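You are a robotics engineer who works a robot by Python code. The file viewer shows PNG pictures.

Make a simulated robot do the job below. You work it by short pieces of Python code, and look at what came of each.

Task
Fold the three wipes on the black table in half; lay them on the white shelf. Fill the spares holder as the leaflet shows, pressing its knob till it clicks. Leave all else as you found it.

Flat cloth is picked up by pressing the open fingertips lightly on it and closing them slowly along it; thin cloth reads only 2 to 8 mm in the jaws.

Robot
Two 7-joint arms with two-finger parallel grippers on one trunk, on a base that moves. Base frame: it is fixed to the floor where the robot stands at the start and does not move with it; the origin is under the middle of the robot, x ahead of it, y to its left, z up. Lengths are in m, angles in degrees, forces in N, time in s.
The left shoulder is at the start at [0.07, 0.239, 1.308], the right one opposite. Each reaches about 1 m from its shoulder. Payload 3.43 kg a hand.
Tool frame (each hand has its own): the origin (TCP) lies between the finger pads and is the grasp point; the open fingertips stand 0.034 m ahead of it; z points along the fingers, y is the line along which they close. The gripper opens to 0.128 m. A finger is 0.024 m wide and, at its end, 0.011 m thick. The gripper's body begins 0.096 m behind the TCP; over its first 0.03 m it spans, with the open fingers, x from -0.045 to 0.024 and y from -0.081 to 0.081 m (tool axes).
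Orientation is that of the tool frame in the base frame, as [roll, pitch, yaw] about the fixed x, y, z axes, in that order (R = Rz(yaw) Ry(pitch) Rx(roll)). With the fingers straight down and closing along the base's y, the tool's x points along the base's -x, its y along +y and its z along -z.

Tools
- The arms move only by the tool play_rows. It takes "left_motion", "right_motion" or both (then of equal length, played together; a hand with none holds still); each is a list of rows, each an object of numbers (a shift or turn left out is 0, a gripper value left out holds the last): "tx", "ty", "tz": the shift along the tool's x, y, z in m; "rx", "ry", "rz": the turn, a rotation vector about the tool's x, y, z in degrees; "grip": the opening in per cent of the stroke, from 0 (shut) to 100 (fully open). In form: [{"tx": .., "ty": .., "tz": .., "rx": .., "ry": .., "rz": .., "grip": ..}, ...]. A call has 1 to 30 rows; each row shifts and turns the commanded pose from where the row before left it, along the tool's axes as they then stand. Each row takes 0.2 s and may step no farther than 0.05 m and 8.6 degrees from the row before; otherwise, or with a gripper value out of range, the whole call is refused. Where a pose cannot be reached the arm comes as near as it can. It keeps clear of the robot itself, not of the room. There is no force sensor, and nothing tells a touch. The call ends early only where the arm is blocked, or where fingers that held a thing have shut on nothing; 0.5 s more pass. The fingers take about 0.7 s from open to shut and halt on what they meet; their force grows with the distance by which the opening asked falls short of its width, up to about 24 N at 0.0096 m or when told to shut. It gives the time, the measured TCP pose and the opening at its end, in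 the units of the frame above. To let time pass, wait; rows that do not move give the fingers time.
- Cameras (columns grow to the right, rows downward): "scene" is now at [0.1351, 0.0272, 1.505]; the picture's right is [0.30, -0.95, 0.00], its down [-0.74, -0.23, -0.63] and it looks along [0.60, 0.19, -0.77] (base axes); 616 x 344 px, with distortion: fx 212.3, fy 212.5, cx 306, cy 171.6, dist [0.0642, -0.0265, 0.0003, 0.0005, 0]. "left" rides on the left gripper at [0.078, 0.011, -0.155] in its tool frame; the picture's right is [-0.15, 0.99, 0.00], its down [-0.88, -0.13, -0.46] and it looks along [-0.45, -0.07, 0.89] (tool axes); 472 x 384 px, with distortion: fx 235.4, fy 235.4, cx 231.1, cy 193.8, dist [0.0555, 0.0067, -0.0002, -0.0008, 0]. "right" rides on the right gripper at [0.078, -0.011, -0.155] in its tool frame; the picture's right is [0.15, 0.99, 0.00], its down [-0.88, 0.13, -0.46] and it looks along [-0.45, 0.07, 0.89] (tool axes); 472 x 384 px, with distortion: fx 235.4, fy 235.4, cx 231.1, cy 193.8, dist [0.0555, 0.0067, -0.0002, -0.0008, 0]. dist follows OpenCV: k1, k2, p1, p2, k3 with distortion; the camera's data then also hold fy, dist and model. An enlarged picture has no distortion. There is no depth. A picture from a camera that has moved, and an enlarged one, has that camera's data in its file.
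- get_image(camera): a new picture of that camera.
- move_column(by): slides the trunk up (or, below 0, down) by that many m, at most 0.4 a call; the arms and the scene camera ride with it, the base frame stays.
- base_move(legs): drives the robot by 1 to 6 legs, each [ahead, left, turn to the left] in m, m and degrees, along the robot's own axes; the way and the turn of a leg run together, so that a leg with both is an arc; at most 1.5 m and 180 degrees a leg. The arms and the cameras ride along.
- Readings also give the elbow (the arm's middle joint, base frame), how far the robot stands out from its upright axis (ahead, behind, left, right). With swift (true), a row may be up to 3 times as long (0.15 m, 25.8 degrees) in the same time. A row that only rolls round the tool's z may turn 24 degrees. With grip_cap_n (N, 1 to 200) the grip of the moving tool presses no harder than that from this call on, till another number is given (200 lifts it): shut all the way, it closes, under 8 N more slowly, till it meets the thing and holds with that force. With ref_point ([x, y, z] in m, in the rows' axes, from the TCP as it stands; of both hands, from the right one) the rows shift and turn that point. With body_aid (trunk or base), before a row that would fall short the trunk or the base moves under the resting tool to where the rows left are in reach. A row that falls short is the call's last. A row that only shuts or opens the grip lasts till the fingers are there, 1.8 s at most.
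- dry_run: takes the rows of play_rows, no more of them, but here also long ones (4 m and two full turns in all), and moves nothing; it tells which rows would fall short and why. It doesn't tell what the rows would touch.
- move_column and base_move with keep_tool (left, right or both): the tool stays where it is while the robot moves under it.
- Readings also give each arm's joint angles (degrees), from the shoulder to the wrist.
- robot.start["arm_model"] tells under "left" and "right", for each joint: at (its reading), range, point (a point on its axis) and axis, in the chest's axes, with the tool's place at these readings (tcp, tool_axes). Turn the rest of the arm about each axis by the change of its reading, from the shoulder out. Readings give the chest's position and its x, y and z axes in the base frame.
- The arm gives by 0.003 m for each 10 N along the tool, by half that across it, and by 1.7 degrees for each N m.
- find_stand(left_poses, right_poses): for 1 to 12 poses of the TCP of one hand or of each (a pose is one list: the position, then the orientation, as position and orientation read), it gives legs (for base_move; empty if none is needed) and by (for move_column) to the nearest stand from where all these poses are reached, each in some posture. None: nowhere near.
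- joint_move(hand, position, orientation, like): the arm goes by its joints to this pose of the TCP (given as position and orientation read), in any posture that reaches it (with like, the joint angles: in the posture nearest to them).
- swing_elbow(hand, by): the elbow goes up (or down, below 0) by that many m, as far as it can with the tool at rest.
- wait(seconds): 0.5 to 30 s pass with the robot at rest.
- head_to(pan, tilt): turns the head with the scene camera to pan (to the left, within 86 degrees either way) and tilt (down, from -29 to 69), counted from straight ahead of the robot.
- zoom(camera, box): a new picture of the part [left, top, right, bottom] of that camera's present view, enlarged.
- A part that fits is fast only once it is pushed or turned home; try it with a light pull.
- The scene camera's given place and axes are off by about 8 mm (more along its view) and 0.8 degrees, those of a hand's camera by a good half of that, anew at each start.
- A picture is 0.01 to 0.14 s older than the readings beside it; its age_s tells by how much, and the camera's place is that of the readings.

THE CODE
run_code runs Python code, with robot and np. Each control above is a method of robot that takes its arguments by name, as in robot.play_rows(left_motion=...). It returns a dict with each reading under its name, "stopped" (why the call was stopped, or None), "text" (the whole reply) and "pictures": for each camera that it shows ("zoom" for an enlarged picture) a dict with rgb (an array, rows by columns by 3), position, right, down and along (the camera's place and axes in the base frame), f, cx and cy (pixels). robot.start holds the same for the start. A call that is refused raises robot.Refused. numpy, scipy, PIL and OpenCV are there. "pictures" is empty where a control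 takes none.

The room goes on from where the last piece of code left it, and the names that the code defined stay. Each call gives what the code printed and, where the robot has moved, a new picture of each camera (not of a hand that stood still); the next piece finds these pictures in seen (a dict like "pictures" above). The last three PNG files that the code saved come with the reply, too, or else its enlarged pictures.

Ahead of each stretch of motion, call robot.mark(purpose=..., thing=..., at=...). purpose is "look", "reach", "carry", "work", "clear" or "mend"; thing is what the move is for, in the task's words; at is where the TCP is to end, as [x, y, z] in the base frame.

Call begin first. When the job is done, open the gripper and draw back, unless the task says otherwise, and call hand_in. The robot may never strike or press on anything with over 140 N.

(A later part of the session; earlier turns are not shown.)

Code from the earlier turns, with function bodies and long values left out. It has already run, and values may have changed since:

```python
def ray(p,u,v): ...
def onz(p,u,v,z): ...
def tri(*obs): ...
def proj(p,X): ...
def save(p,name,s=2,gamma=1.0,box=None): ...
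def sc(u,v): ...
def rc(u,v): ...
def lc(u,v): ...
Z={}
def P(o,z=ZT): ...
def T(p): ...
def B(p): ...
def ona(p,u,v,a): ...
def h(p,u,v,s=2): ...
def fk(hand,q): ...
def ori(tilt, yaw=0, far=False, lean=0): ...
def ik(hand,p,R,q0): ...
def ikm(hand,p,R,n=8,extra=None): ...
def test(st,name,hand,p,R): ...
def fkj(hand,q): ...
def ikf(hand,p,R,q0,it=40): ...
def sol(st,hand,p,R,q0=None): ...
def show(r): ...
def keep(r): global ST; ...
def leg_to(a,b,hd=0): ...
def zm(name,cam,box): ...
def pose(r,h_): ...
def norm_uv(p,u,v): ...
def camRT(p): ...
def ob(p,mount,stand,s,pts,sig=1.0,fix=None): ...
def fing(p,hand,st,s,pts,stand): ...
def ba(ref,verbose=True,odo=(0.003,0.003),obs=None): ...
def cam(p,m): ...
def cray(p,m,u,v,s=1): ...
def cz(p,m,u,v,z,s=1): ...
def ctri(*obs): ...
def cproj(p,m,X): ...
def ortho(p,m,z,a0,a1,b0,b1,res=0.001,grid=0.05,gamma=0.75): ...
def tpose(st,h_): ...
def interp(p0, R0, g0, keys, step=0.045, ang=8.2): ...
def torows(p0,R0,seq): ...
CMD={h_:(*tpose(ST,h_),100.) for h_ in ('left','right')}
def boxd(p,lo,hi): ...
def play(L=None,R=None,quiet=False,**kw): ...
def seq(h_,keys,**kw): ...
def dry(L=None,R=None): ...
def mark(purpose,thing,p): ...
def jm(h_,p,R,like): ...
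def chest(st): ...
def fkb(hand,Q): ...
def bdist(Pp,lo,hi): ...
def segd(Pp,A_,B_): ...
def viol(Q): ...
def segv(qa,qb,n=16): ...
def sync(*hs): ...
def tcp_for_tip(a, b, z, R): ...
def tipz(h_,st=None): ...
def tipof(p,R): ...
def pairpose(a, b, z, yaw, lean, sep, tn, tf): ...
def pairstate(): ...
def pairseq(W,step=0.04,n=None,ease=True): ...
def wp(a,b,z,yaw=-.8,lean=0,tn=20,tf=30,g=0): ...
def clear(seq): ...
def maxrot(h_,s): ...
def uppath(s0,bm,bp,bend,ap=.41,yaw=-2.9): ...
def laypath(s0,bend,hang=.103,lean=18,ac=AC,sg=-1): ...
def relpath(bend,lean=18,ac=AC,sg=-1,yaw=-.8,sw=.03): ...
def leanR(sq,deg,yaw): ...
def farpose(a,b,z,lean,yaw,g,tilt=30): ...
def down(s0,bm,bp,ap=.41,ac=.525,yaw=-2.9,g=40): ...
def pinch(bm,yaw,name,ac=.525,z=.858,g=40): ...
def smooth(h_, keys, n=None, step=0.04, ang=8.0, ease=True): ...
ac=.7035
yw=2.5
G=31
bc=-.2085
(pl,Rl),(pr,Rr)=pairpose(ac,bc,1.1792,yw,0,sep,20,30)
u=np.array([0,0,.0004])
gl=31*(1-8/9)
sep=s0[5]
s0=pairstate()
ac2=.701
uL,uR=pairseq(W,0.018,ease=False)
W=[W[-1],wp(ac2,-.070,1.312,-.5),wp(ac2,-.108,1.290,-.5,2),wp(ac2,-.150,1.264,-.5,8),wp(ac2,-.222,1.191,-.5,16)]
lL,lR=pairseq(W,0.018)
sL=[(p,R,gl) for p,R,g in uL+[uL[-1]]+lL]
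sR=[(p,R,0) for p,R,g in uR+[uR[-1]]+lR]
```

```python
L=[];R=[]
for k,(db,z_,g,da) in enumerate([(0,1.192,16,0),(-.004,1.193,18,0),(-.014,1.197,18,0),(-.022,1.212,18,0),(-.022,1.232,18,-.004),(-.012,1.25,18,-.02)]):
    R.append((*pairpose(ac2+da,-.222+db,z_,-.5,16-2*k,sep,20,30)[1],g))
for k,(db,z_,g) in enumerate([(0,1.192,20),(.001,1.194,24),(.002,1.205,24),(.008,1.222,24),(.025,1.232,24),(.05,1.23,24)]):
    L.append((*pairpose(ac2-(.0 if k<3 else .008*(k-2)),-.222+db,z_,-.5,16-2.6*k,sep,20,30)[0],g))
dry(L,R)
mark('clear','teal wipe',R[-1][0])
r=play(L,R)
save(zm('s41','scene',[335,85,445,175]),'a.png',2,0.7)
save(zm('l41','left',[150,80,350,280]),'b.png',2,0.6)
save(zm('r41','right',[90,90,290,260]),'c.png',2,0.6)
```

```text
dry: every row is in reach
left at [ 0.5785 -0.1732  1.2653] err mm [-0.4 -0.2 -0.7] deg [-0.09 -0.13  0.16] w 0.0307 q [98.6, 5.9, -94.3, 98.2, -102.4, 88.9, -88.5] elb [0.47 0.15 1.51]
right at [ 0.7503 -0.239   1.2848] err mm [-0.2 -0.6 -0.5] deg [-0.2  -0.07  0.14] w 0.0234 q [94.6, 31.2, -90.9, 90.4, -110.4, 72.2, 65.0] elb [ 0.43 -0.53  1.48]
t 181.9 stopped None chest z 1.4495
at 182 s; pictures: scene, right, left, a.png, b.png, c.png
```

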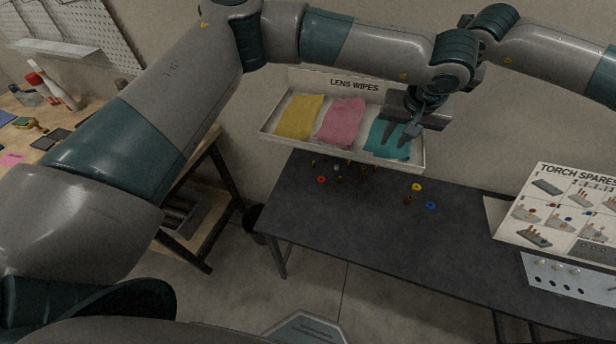

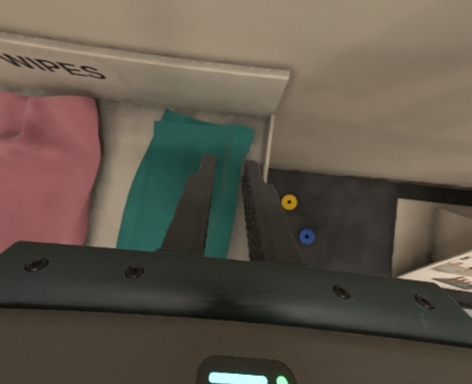

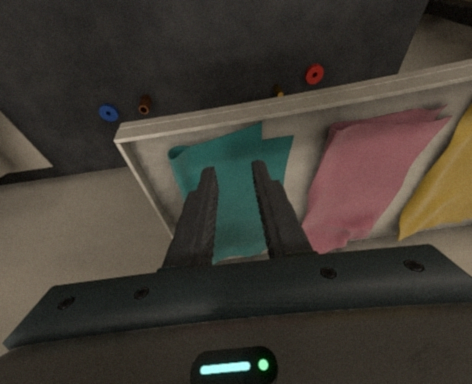

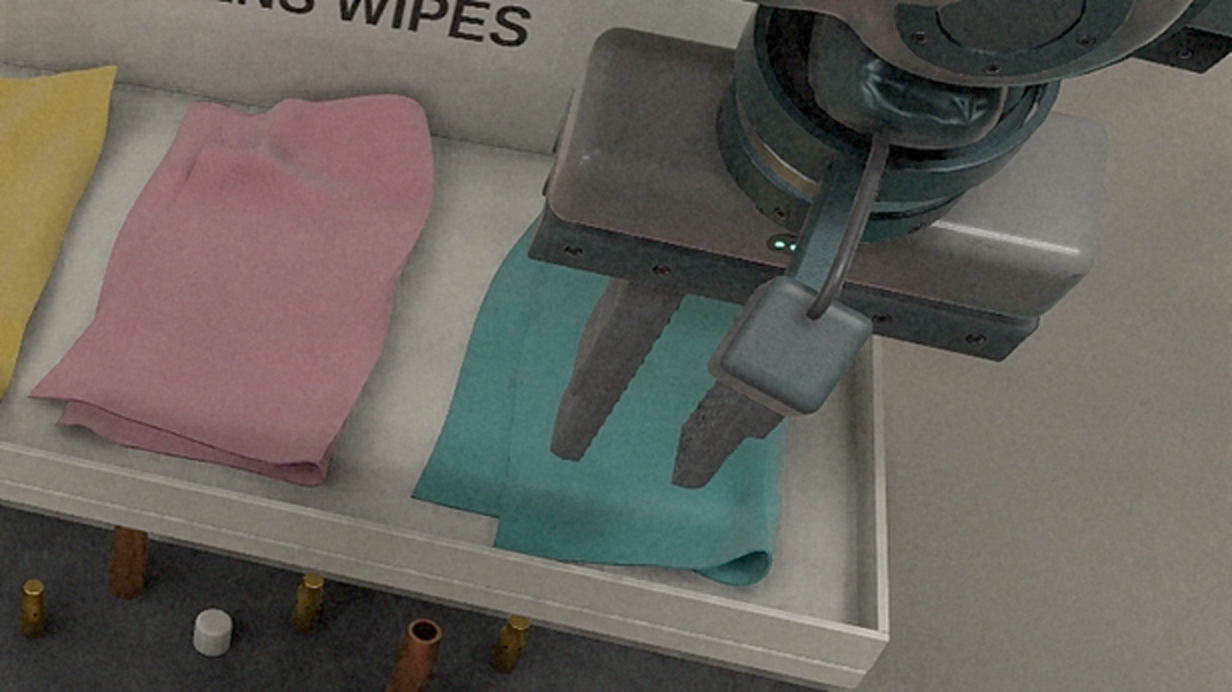

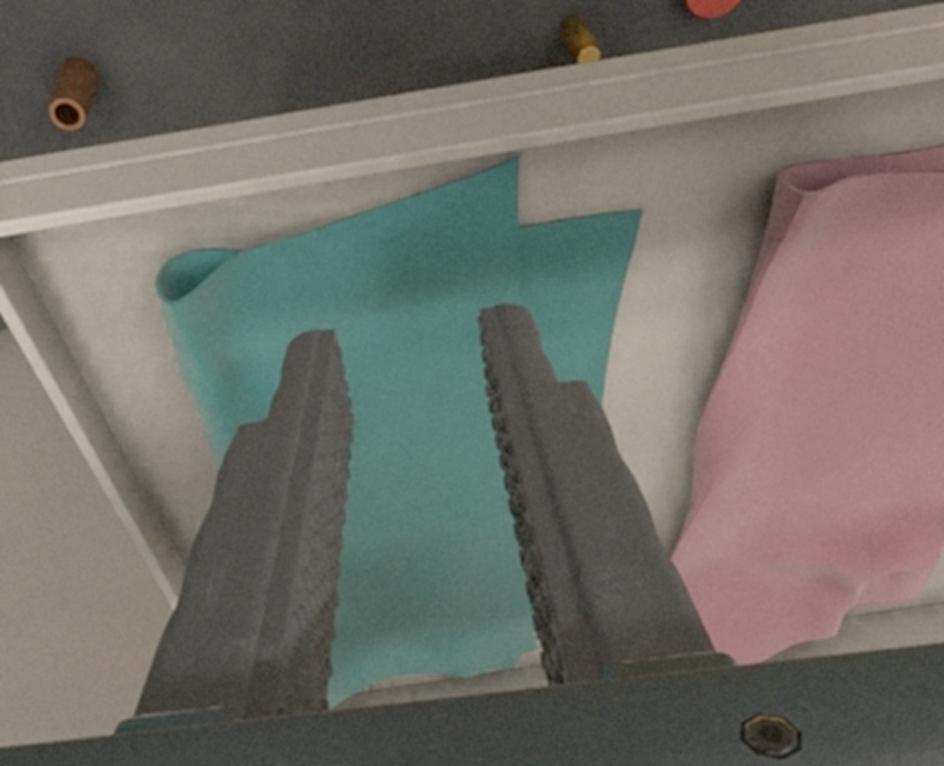

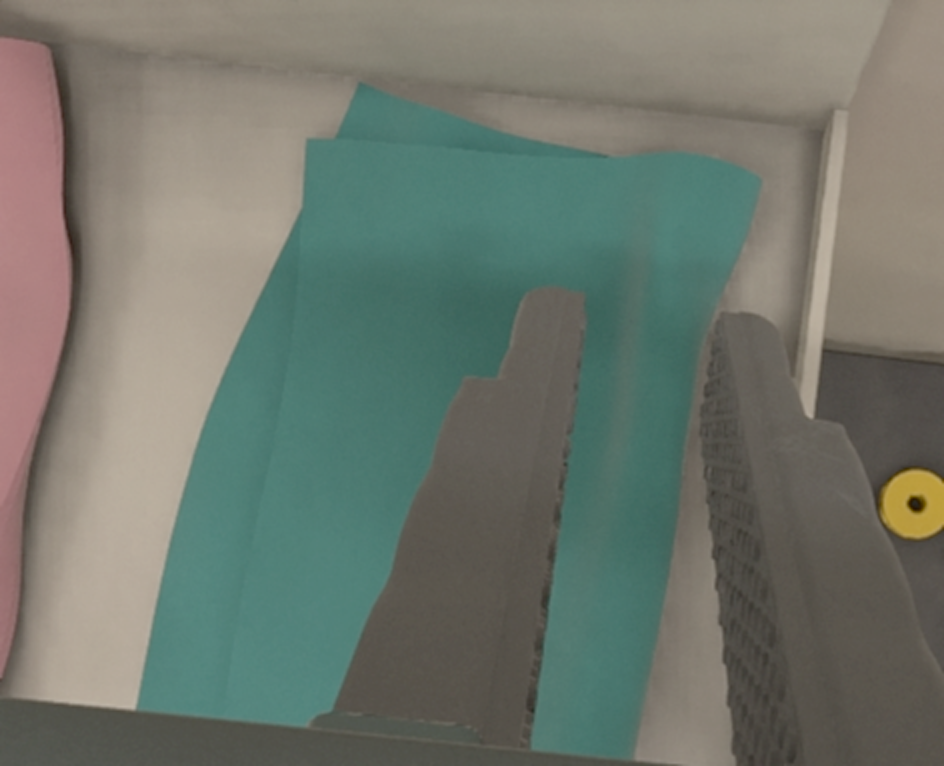

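```python
for n,(u,v) in dict(top=(518,156),x=(520,227),bot=(641,210),e1=(380,205),e2=(240,250)).items(): print(n,cz(Z['l41'],'left',u,v,1.1795,2))
for n,(u,v) in dict(top=(306,139),bot=(360,83),cr=(761,180),te=(228,705),be=(139,705)).items(): print(n,cz(Z['r41'],'right',u,v,1.1795,2))
print('rim',cz(Z['l41'],'left',520,157,1.195,2))
```

```text
top [ 0.5746 -0.137   1.1795]
x [ 0.5959 -0.1374  1.1795]
bot [ 0.5974 -0.1046  1.1795]
e1 [ 0.5815 -0.1734  1.1795]
e2 [ 0.5875 -0.212   1.1795]
top [ 0.8264 -0.1386  1.1795]
bot [ 0.8426 -0.1508  1.1795]
cr [ 0.8278 -0.2575  1.1795]
te [ 0.6791 -0.1372  1.1795]
be [ 0.6765 -0.1144  1.1795]
rim [ 0.5653 -0.1391  1.195 ]
at 182 s; pictures: none, as the robot has not moved
```

```python
sync()
Rn0=ori(20,0)
def ntip(a,b,z): return np.array([a,b,z])-Rn0@[.012,0,.034]
sL=seq('left',[(ntip(.584,-.155,1.205),Rn0,0,3),(ntip(.583,-.152,1.187),Rn0,0,2),(ntip(.583,-.152,1.1797),Rn0,0,1),(ntip(.583,-.1515,1.1797),Rn0,0,1),(ntip(.594,-.121,1.1797),Rn0,0,6),(ntip(.594,-.121,1.19),Rn0,0,1),(ntip(.585,-.10,1.235),Rn0,0,2)])
dry(sL)
mark('mend','teal wipe',ntip(.594,-.121,1.1815))
r=play(sL)
save(zm('l42','left',[110,80,330,280]),'b.png',2,0.6)
save(zm('r42','right',[90,90,290,260]),'c.png',2,0.6)
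```

```text
dry: every row is in reach
left at [ 0.5851 -0.0997  1.2711] err mm [0.4 0.3 0. ] deg [-0.19  0.1   0.03] w 0.0 q [98.5, 17.1, -93.5, 106.1, -102.6, 86.3, -90.4] elb [0.46 0.24 1.51]
t 185.6 stopped None chest z 1.4495
at 186 s; pictures: scene, left, b.png, c.png
```

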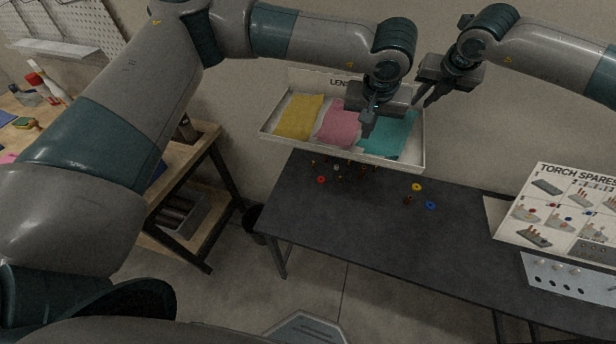

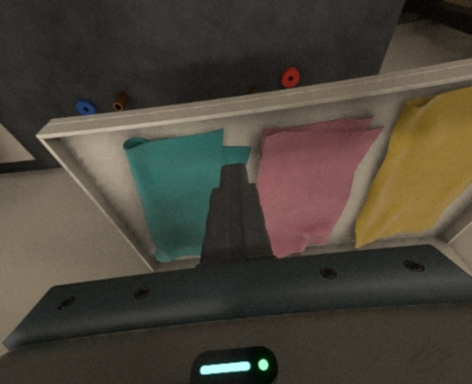

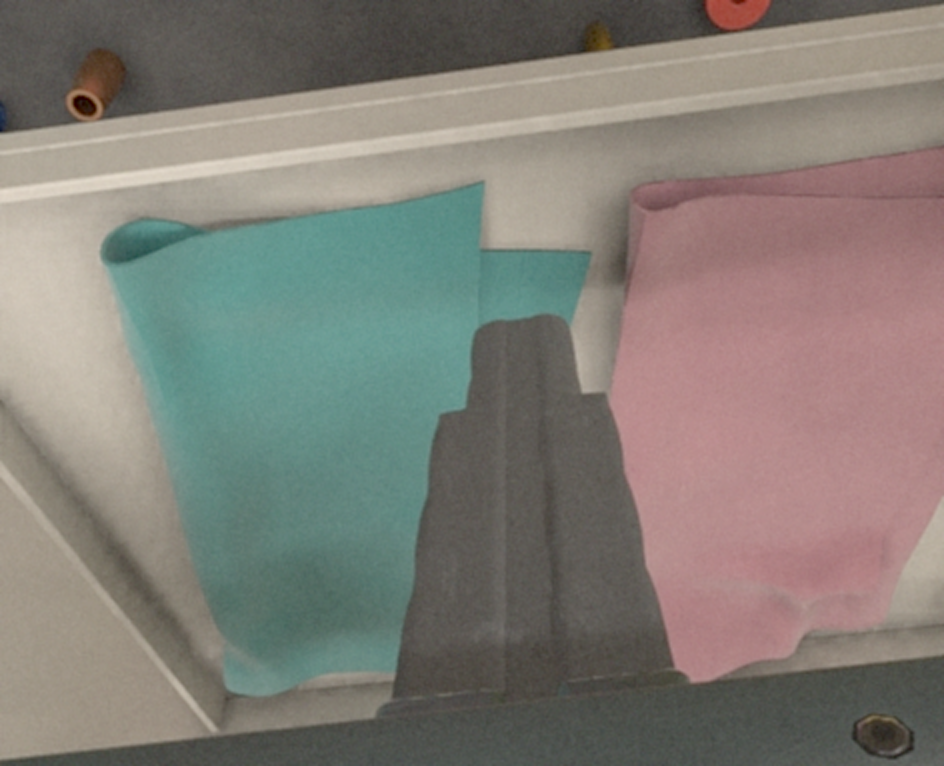

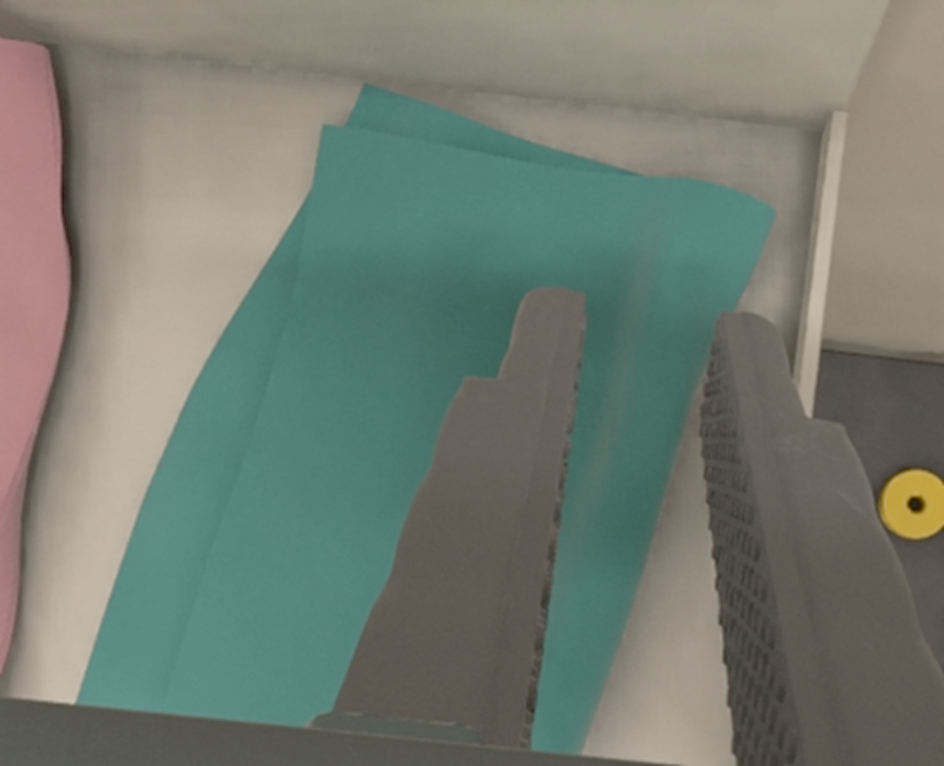

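```python
for n,(u,v) in dict(top=(484,181),x=(481,250),bot=(591,252),be=(571,320),te=(477,320),e1=(400,203),e2=(300,220),pink=(628,275)).items(): print(n,cz(Z['l42'],'left',u,v,1.1795,2))
for n,(u,v) in dict(top=(324,125),bot=(364,84),cr=(775,212),te=(165,705),be=(79,700)).items(): print(n,cz(Z['r42'],'right',u,v,1.1795,2))
```

```text
top [ 0.5844 -0.1059  1.1795]
x [ 0.6056 -0.11    1.1795]
bot [ 0.6114 -0.0797  1.1795]
be [ 0.6351 -0.0874  1.1795]
te [ 0.6303 -0.1151  1.1795]
e1 [ 0.5873 -0.1288  1.1795]
e2 [ 0.5881 -0.1561  1.1795]
pink [ 0.6212 -0.0697  1.1795]
top [ 0.831  -0.1427  1.1795]
bot [ 0.8428 -0.1518  1.1795]
cr [ 0.8203 -0.2618  1.1795]
te [ 0.6776 -0.121   1.1795]
be [ 0.6762 -0.0987  1.1795]
at 186 s; pictures: none, as the robot has not moved
```

```python
sync()
Pa=np.array([.596,-.120,0]);Pb=np.array([.621,-.0915,0]);dv=Pb-Pa;w0=np.linalg.norm(dv);dv/=w0
yaw_=-np.degrees(np.arctan2(dv[0],dv[1]));Rq=ori(20,yaw_);print(yaw_,w0,Rq[:,1],dv)
def q_(w,z): return (Pb-dv*w/2+[0,0,z]-Rq@[.012,0,.034],Rq,w/.128*100)
sL=smooth('left',[(q_(w0,1.205)[0],Rq,q_(w0,0)[2]),q_(w0,1.19)],n=7);dry(sL)
mark('mend','teal wipe',q_(.008,1.1815)[0])
r=play(sL);sync('left')
sL=seq('left',[(*q_(w0,1.183),1),(*q_(w0,1.179),1),(*q_(w0,1.1791),1),(*q_(.008,1.1792),8),(*q_(.008,1.1793),1)])
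r=play(sL);print(tipz('left'))
save(zm('l43','left',[130,80,330,260]),'b.png',2,0.6)
save(zm('r43','right',[90,90,290,260]),'c.png',2,0.6)
```

```text
-41.25701170431289 0.03791108017453474 [0.6594 0.7518 0.    ] [0.6594 0.7518 0.    ]
dry: every row is in reach
left at [ 0.6077 -0.1056  1.2267] err mm [-0.5 -0.1  0.6] deg [ 0.07  0.08 -0.14] w 0.038 q [92.5, 22.2, -93.1, 102.4, -101.3, 71.9, -139.2] elb [0.45 0.27 1.47]
t 187.6 stopped None chest z 1.4495
left at [ 0.6184 -0.0937  1.217 ] err mm [0.3 0.5 1.6] deg [-0.14 -0.01 -0.08] w 0.0073 q [91.5, 23.4, -93.3, 101.1, -101.7, 70.9, -141.6] elb [0.45 0.28 1.46]
t 190.2 stopped None chest z 1.4495
[np.float64(1.181), np.float64(1.1809)]
at 190 s; pictures: scene, left, b.png, c.png
```

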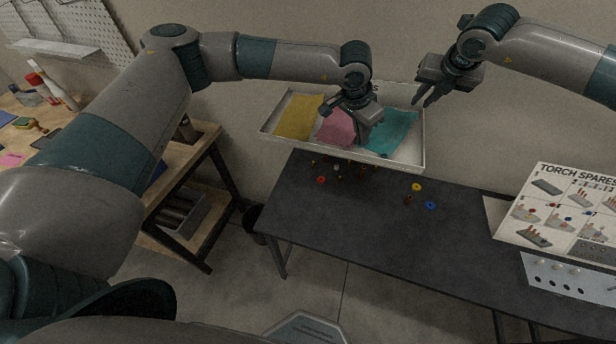

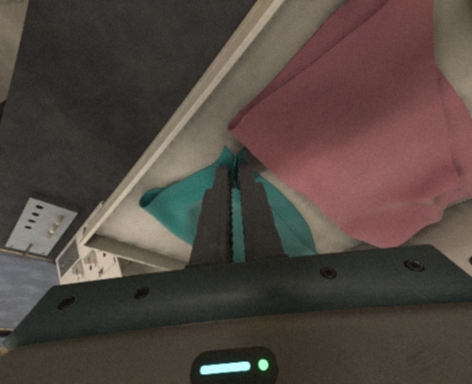

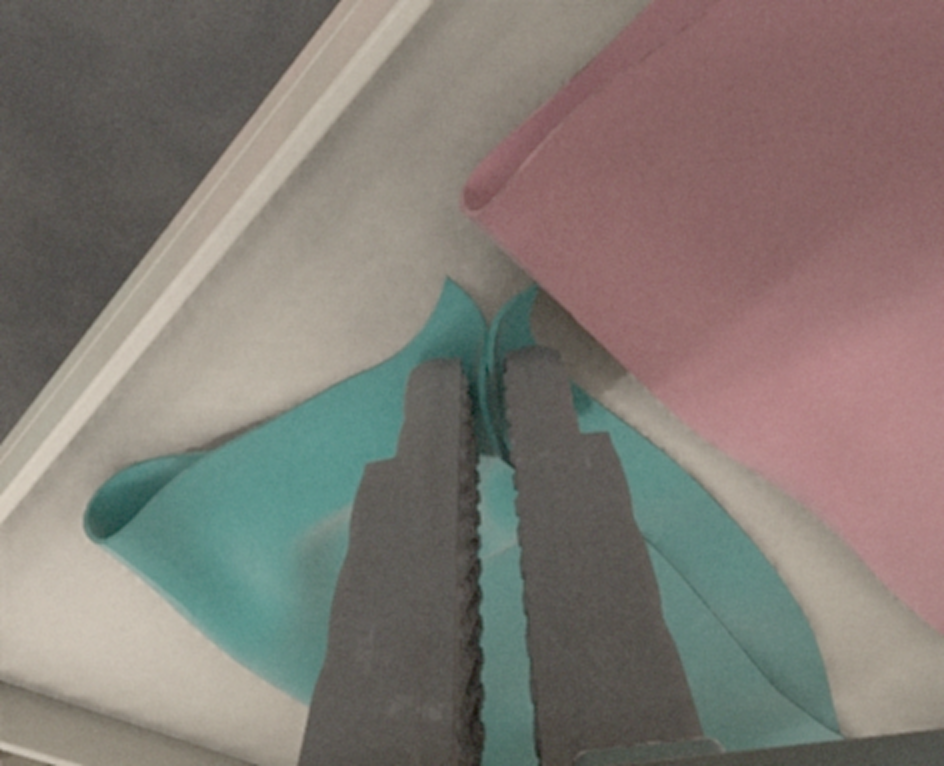

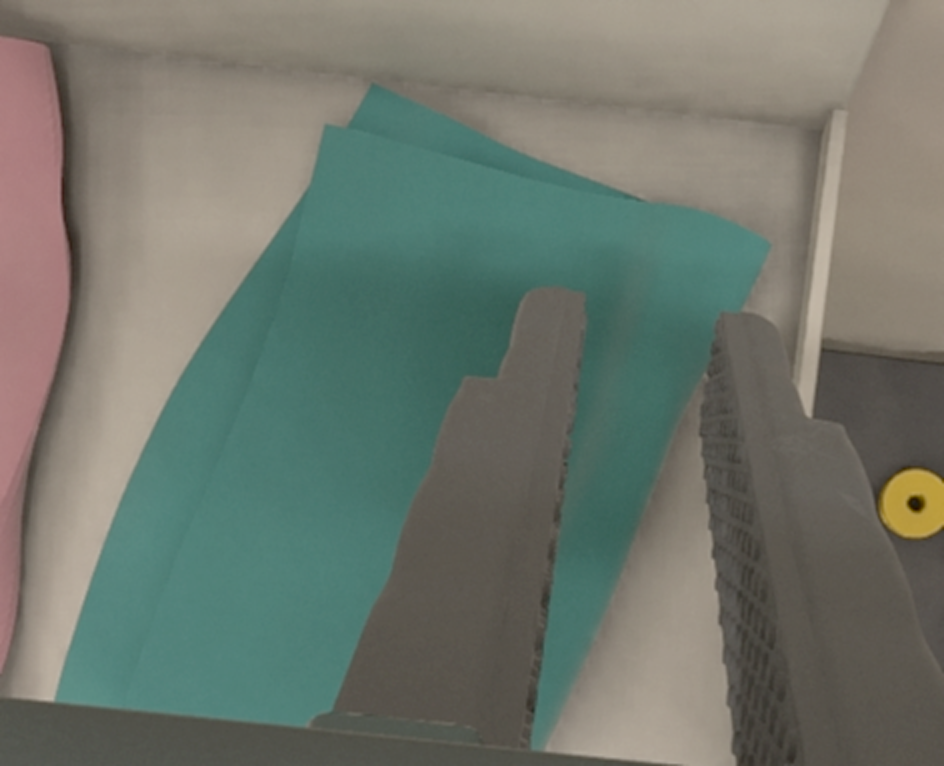

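```python
p_,R_,g_=CMD['left']
sL=seq('left',[(p_+[0,0,.006],None,12,1),(p_+[0,0,.025],None,14,1)])+smooth('left',[(ntip(.585,-.12,1.225),ori(20,-8),30)],n=5,ease=False)[1:]
CM0=CMD['left'];CMD['left']=sL[1];tail=smooth('left',[(ntip(.585,-.12,1.225),ori(20,-8),30)],n=5,ease=False);CMD['left']=CM0
r=play(sL[:2]+tail)
save(zm('l44','left',[120,80,330,270]),'b.png',2,0.6)
save(zm('r44','right',[90,90,290,260]),'c.png',2,0.6)
```

```text
left at [ 0.5849 -0.1203  1.2605] err mm [ 0.2 -0.3 -0.6] deg [ 0.16 -0.22 -0.03] w 0.0385 q [97.5, 15.8, -93.8, 105.4, -103.8, 83.7, -97.4] elb [0.46 0.23 1.5 ]
t 192.2 stopped None chest z 1.4489
at 192 s; pictures: scene, left, b.png, c.png
```

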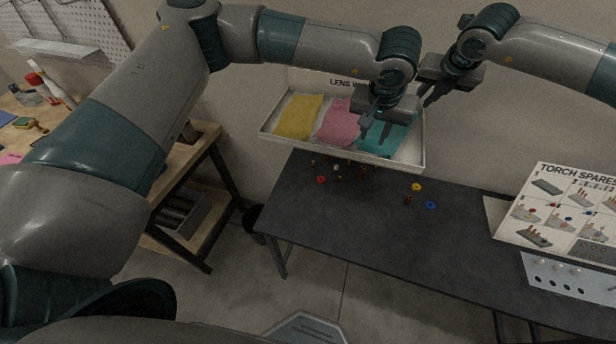

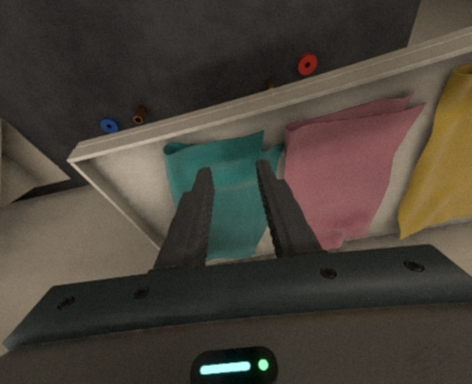

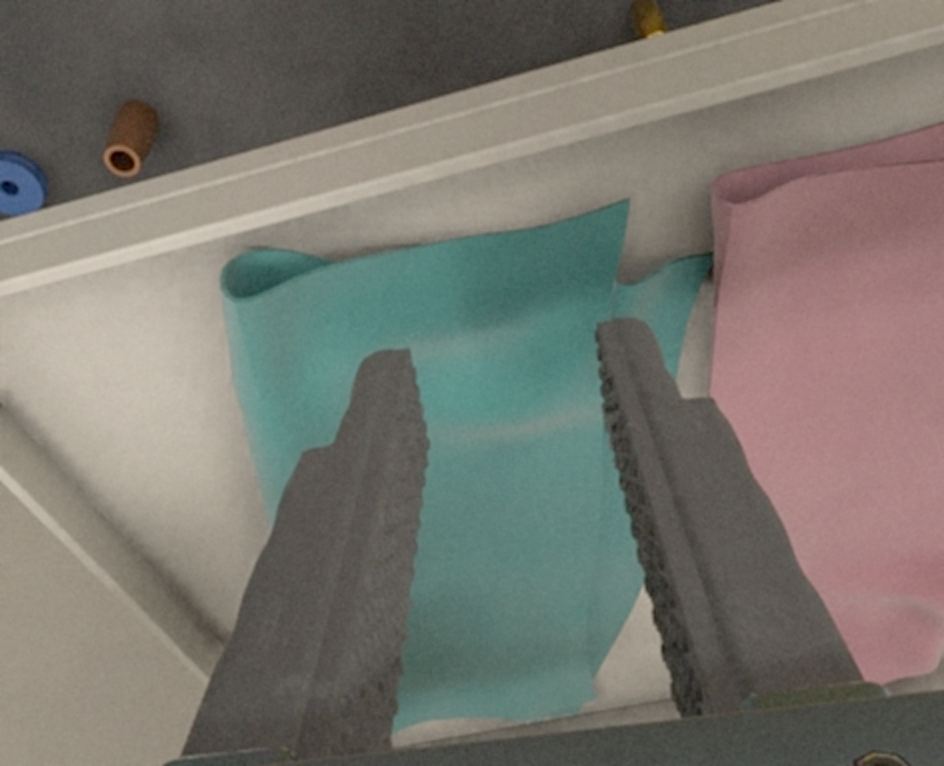

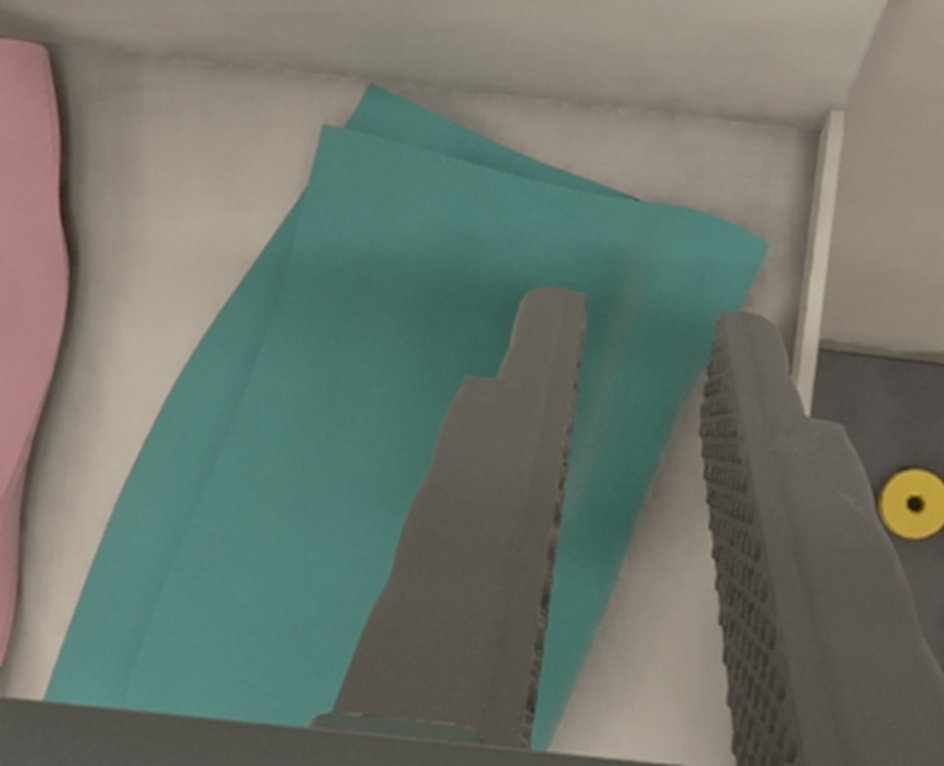

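```python
for n,(u,v) in dict(top=(630,198),x=(618,283),bot=(716,253),e1=(540,227),e2=(440,243),cross=(330,262),lo=(260,249)).items(): print(n,cz(Z['l44'],'left',u,v,1.1795,2))
print('loop',cz(Z['l44'],'left',222,278,1.187,2))
for n,(u,v) in dict(top=(323,125),bot=(371,84),cr=(767,243),te=(122,700),be=(47,697)).items(): print(n,cz(Z['r44'],'right',u,v,1.1795,2))
```

```text
top [ 0.591  -0.087   1.1795]
x [ 0.615  -0.0943  1.1795]
bot [ 0.6135 -0.0688  1.1795]
e1 [ 0.5923 -0.1095  1.1795]
e2 [ 0.5893 -0.1341  1.1795]
cross [ 0.5863 -0.1618  1.1795]
lo [ 0.5775 -0.1764  1.1795]
loop [ 0.5778 -0.1855  1.187 ]
top [ 0.8307 -0.1426  1.1795]
bot [ 0.8428 -0.1538  1.1795]
cr [ 0.8118 -0.2609  1.1795]
te [ 0.6771 -0.1099  1.1795]
be [ 0.6756 -0.0905  1.1795]
at 192 s; pictures: none, as the robot has not moved
```

```python
sync('left')
sL=seq('left',[(ntip(.600,-.160,1.205),Rn0,0,3),(ntip(.601,-.166,1.188),Rn0,0,1),(ntip(.601,-.166,1.1797),Rn0,0,1),(ntip(.601,-.1665,1.1797),Rn0,0,1),(ntip(.597,-.208,1.1797),Rn0,0,6),(ntip(.597,-.208,1.192),Rn0,0,1),(ntip(.590,-.185,1.222),ori(24,0),18,2),(ntip(.585,-.15,1.215),ori(28,0),35,2)])
dry(sL)
mark('mend','teal wipe',ntip(.597,-.208,1.1815))
r=play(sL)
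save(zm('l45','left',[130,80,340,270]),'b.png',2,0.6)
save(zm('r45','right',[90,90,290,260]),'c.png',2,0.6)
```

```text
dry: every row is in reach
left at [ 0.5851 -0.1497  1.2514] err mm [0.4 0.3 0.3] deg [-0.18  0.1   0.01] w 0.0445 q [97.5, 10.6, -96.6, 106.6, -112.5, 85.8, -82.1] elb [0.46 0.19 1.5 ]
t 196.2 stopped None chest z 1.4489
at 196 s; pictures: scene, left, b.png, c.png
```

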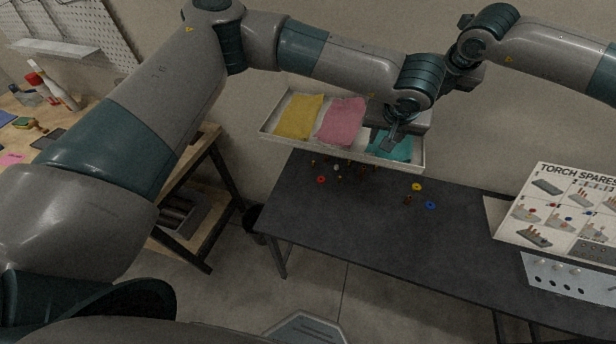

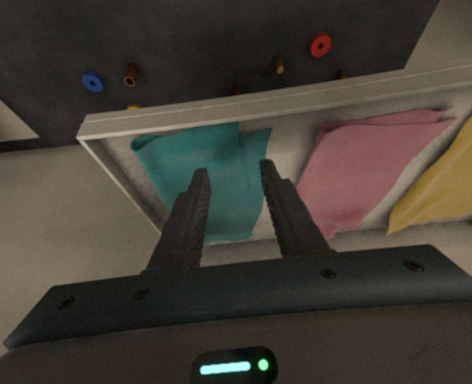

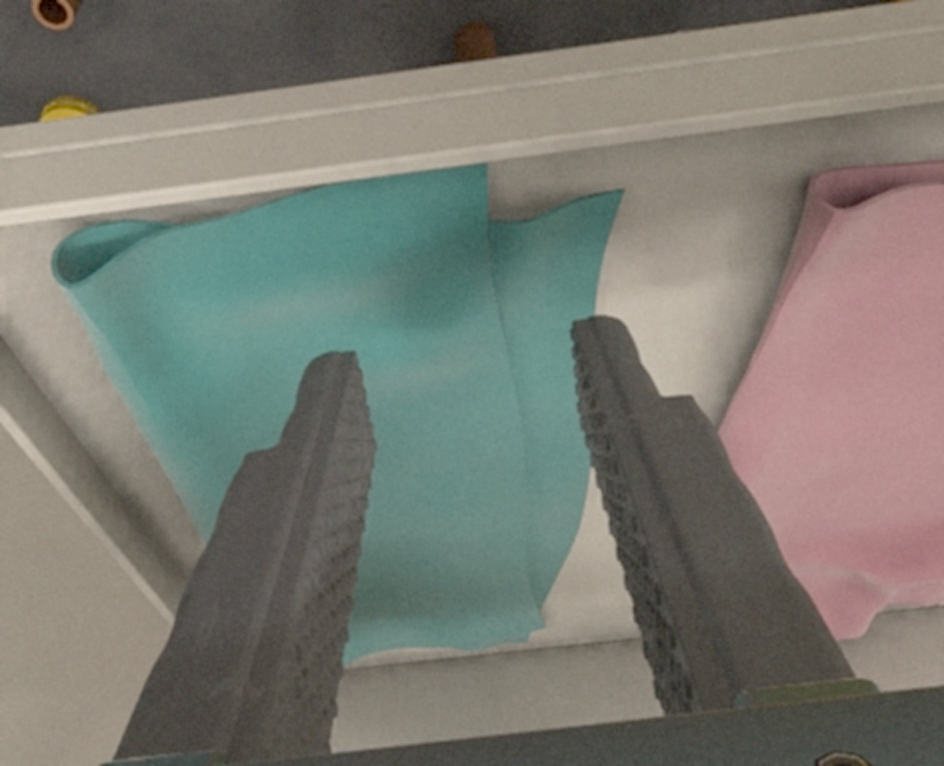

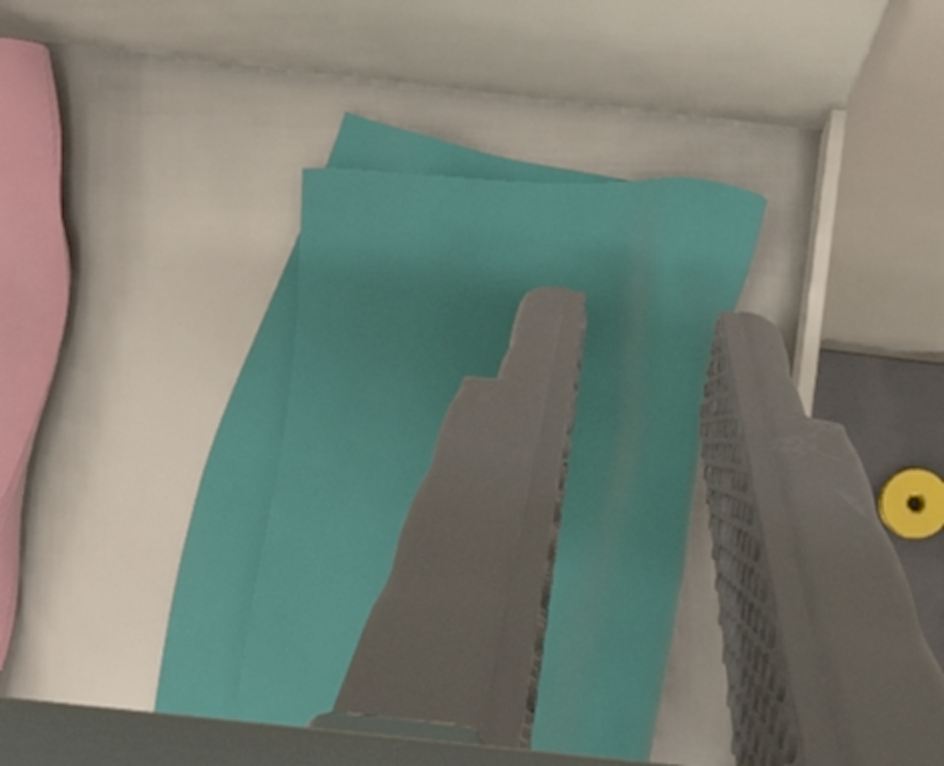

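```python
for n,(u,v) in dict(top=(487,164),x=(490,221),x2=(530,220),bot=(624,190),e1=(330,184),e2=(220,217),cross=(170,226),lo=(120,220),te=(497,300)).items(): print(n,cz(Z['l45'],'left',u,v,1.1795,2))
print('loop',cz(Z['l45'],'left',52,262,1.187,2),'rim',cz(Z['l45'],'left',487,163,1.195,2))
for n,(u,v) in dict(top=(302,169),bot=(346,113),cr=(767,199),te=(236,710),be=(157,710)).items(): print(n,cz(Z['r45'],'right',u,v,1.1795,2))
```

```text
top [ 0.5765 -0.1402  1.1795]
x [ 0.5926 -0.1411  1.1795]
x2 [ 0.594  -0.1319  1.1795]
bot [ 0.5891 -0.1102  1.1795]
e1 [ 0.5758 -0.1748  1.1795]
e2 [ 0.5804 -0.2011  1.1795]
cross [ 0.5809 -0.2129  1.1795]
lo [ 0.5773 -0.223   1.1795]
te [ 0.6187 -0.1418  1.1795]
loop [ 0.58   -0.2388  1.187 ] rim [ 0.564  -0.1402  1.195 ]
top [ 0.8185 -0.1386  1.1795]
bot [ 0.8344 -0.1482  1.1795]
cr [ 0.8231 -0.2597  1.1795]
te [ 0.678  -0.1395  1.1795]
be [ 0.6756 -0.1193  1.1795]
at 196 s; pictures: none, as the robot has not moved
```

```python
sync()
def qq(w,z,a=.5785,b=-.188): return (np.array([a,b+w/2,z])-Rn0@[.012,0,.034],Rn0,w/.128*100)
sL=seq('left',[(*qq(.042,1.203,a=.581),2),(*qq(.042,1.187),2),(*qq(.042,1.1795),1),(*qq(.042,1.1796),1),(*qq(.016,1.1797),6),(*qq(0.0,1.1815),4),(None,None,0,1)])
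sR=smooth('right',[(CMD['right'][0]+[0,-.085,.02],ori(30,0,True),None)],n=4)
dry(sL,sR)
mark('mend','teal wipe',sL[-1][0])
r=play(sL,sR);print(tipz('left'))
save(zm('l46','left',[150,90,320,230]),'b.png',2,0.6)
save(zm('s46','scene',[360,130,430,175]),'c.png',2,0.6)
```

```text
dry: every row is in reach
left at [ 0.5783 -0.1884  1.2175] err mm [ 0.1 -0.4 -0.1] deg [0.47 0.   0.27] w 0.0023 q [94.3, 5.0, -96.3, 97.6, -106.8, 85.1, -85.9] elb [0.47 0.15 1.48]
right at [ 0.7499 -0.3249  1.3046] err mm [-0.4 -0.5 -0.3] deg [ 0.26 -0.2  -0.15] w 0.0234 q [97.6, 38.0, -92.2, 91.4, -109.0, 74.6, 56.9] elb [ 0.4  -0.58  1.5 ]
t 199.8 stopped None chest z 1.4489
[np.float64(1.1814), np.float64(1.1815)]
at 200 s; pictures: scene, right, left, b.png, c.png
```

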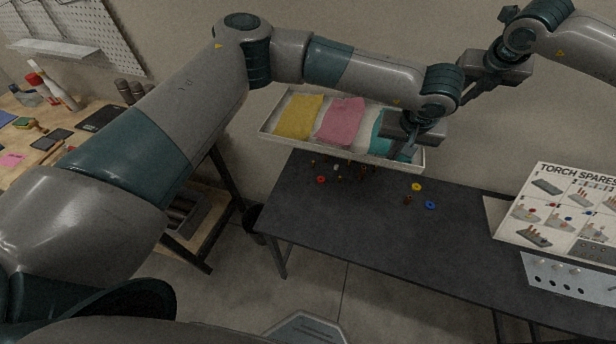

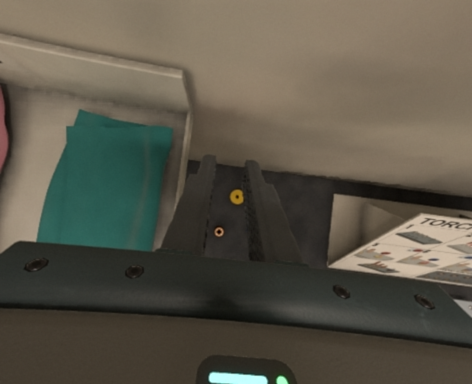

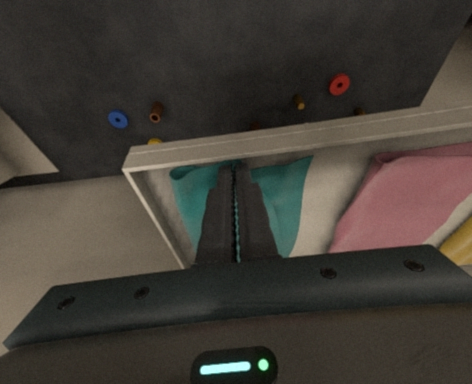

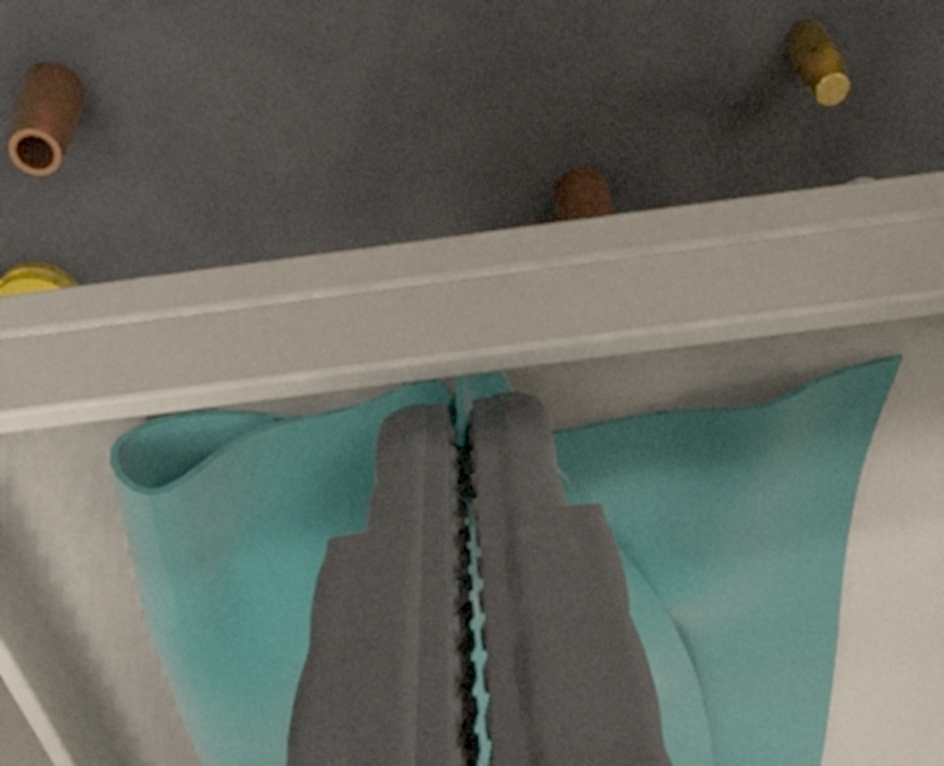

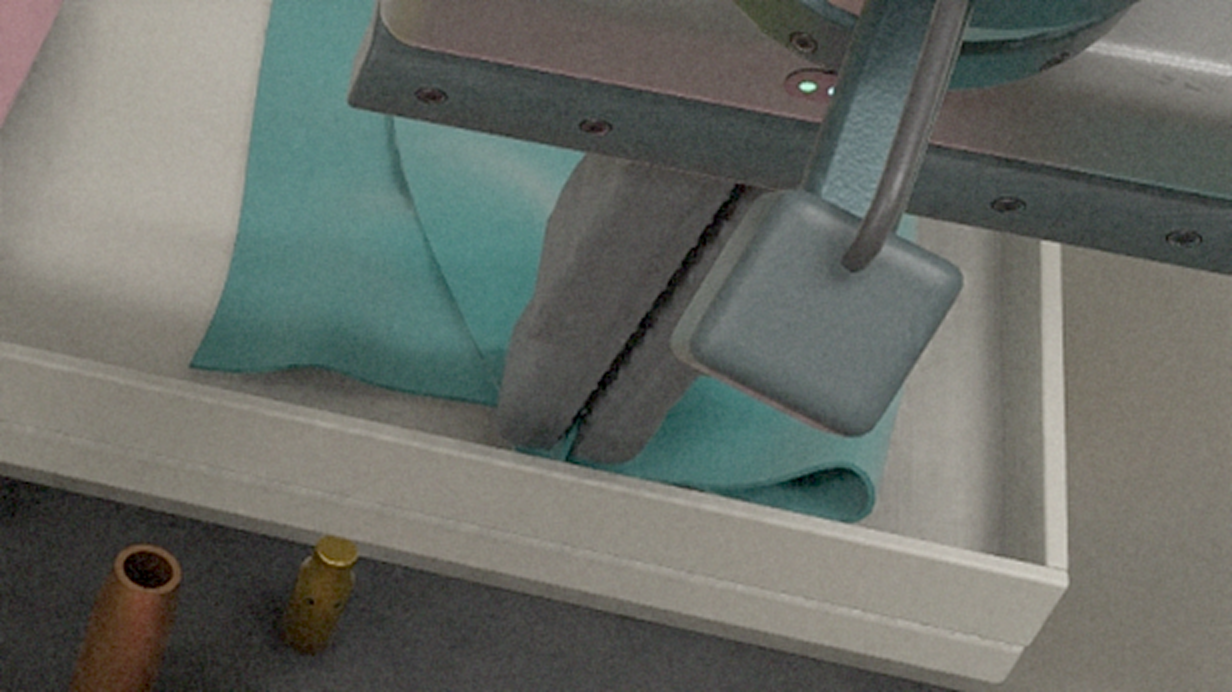

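```python
print(CMD)
show(ST) if False else None
print(tpose(ST,'left'))
```

```text
{'left': (array([ 0.5781, -0.188 ,  1.2176]), array([[-0.9397,  0.    ,  0.342 ],
       [ 0.    ,  1.    ,  0.    ],
       [-0.342 ,  0.    , -0.9397]]), 0.0), 'right': (array([ 0.7503, -0.3244,  1.3049]), array([[ 0.866, -0.   ,  0.5  ],
       [ 0.   , -1.   ,  0.   ],
       [ 0.5  , -0.   , -0.866]]), 18.0)}
(array([ 0.5783, -0.1884,  1.2175]), array([[-0.9397, -0.0047,  0.342 ],
       [-0.0016,  1.    ,  0.0093],
       [-0.342 ,  0.0082, -0.9397]]))
at 200 s; pictures: none, as the robot has not moved
```

```python
pl=robot.get_image(camera='left')['pictures']['left'];pr=robot.get_image(camera='right')['pictures']['right'];ps=robot.get_image(camera='scene')['pictures']['scene']
save(pl,'a.png',2);save(pr,'b.png',2);save(ps,'c.png',2)
```

```text
at 200 s; pictures: a.png, b.png, c.png
```

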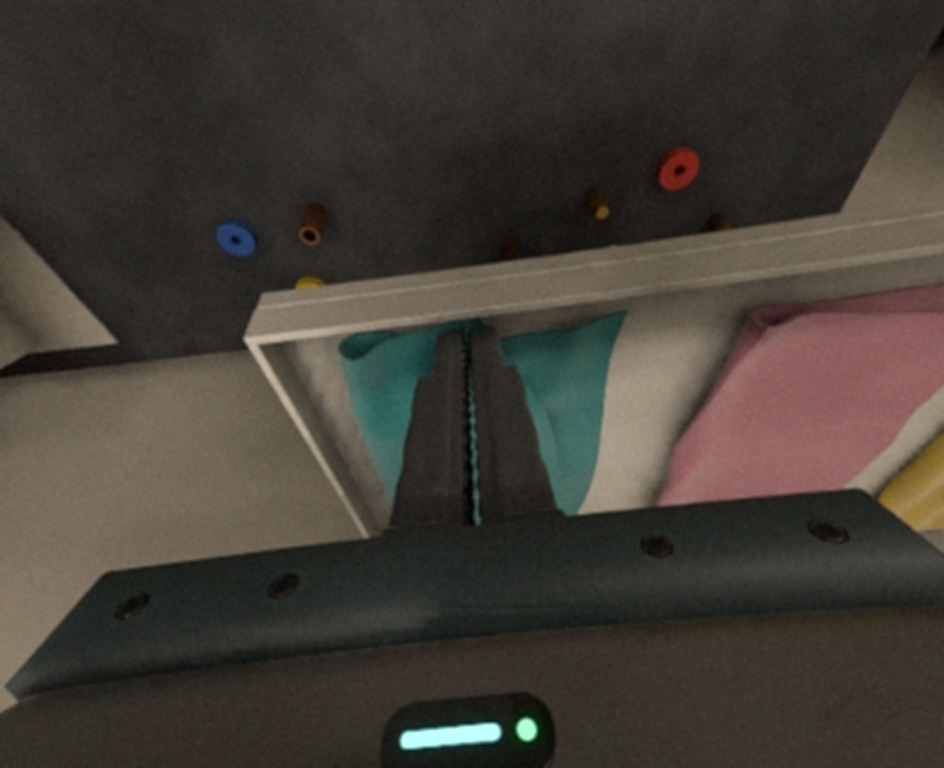

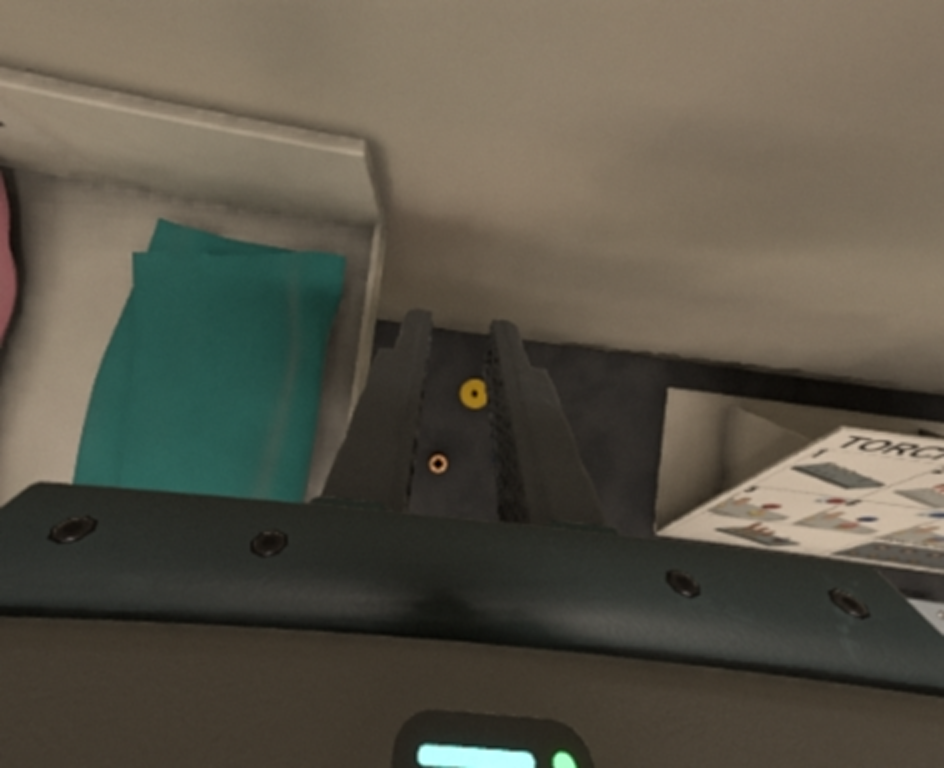

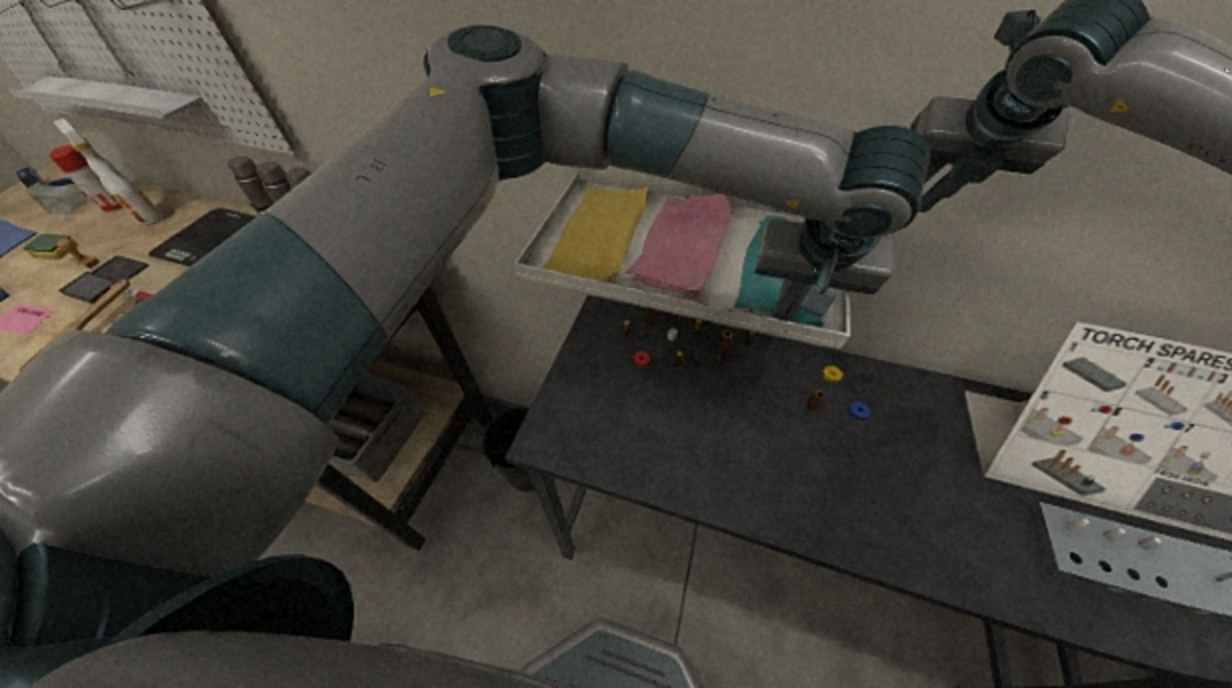

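```python
way=[(0.588,-0.200,0.035),(0.603,-0.215,0.068),(0.607,-0.212,0.078),(0.600,-0.185,0.063),(0.594,-0.163,0.030),(0.591,-0.158,0.006)]
keys=[(ntip(a,b,1.1813+h),Rn0,0) for a,b,h in way]
s=smooth('left',keys,step=0.022)
print(len(s),clear(s))
dry(s)
mark('mend','teal wipe',keys[-1][0])
r=play(s)
print(tipz('left'))
```

```text
10 (-0.013, 'f2', 9)
dry: every row is in reach
left at [ 0.5904 -0.1585  1.2229] err mm [-0.2 -0.5 -0.5] deg [0.38 0.1  0.14] w 0.0023 q [94.7, 8.9, -96.1, 99.2, -106.6, 84.6, -88.3] elb [0.47 0.18 1.48]
t 202.5 stopped None chest z 1.4489
[np.float64(1.1868), np.float64(1.1869)]
at 202 s; pictures: scene, left
```

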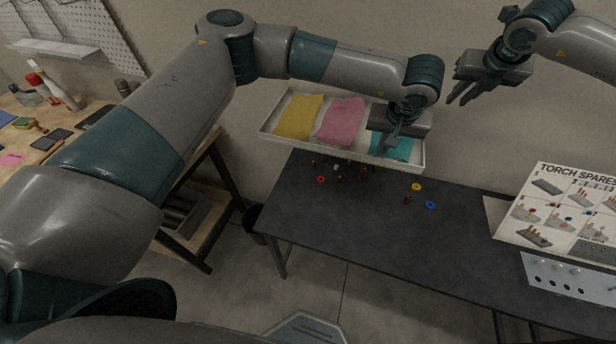

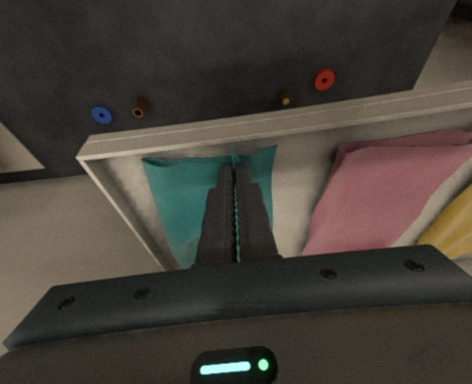

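```python
p=zm('t9','left',(120,110,310,260));save(p,'a.png',2,0.7)
p2=zm('t9s','scene',(355,110,435,180));save(p2,'b.png',2,0.7)
p3=zm('t9r','right',(0,80,210,260));save(p3,'c.png',2,0.7)
print(p['rgb'].shape,p2['rgb'].shape)
```

```text
(383, 472, 3) (346, 616, 3)
at 202 s; pictures: a.png, b.png, c.png
```

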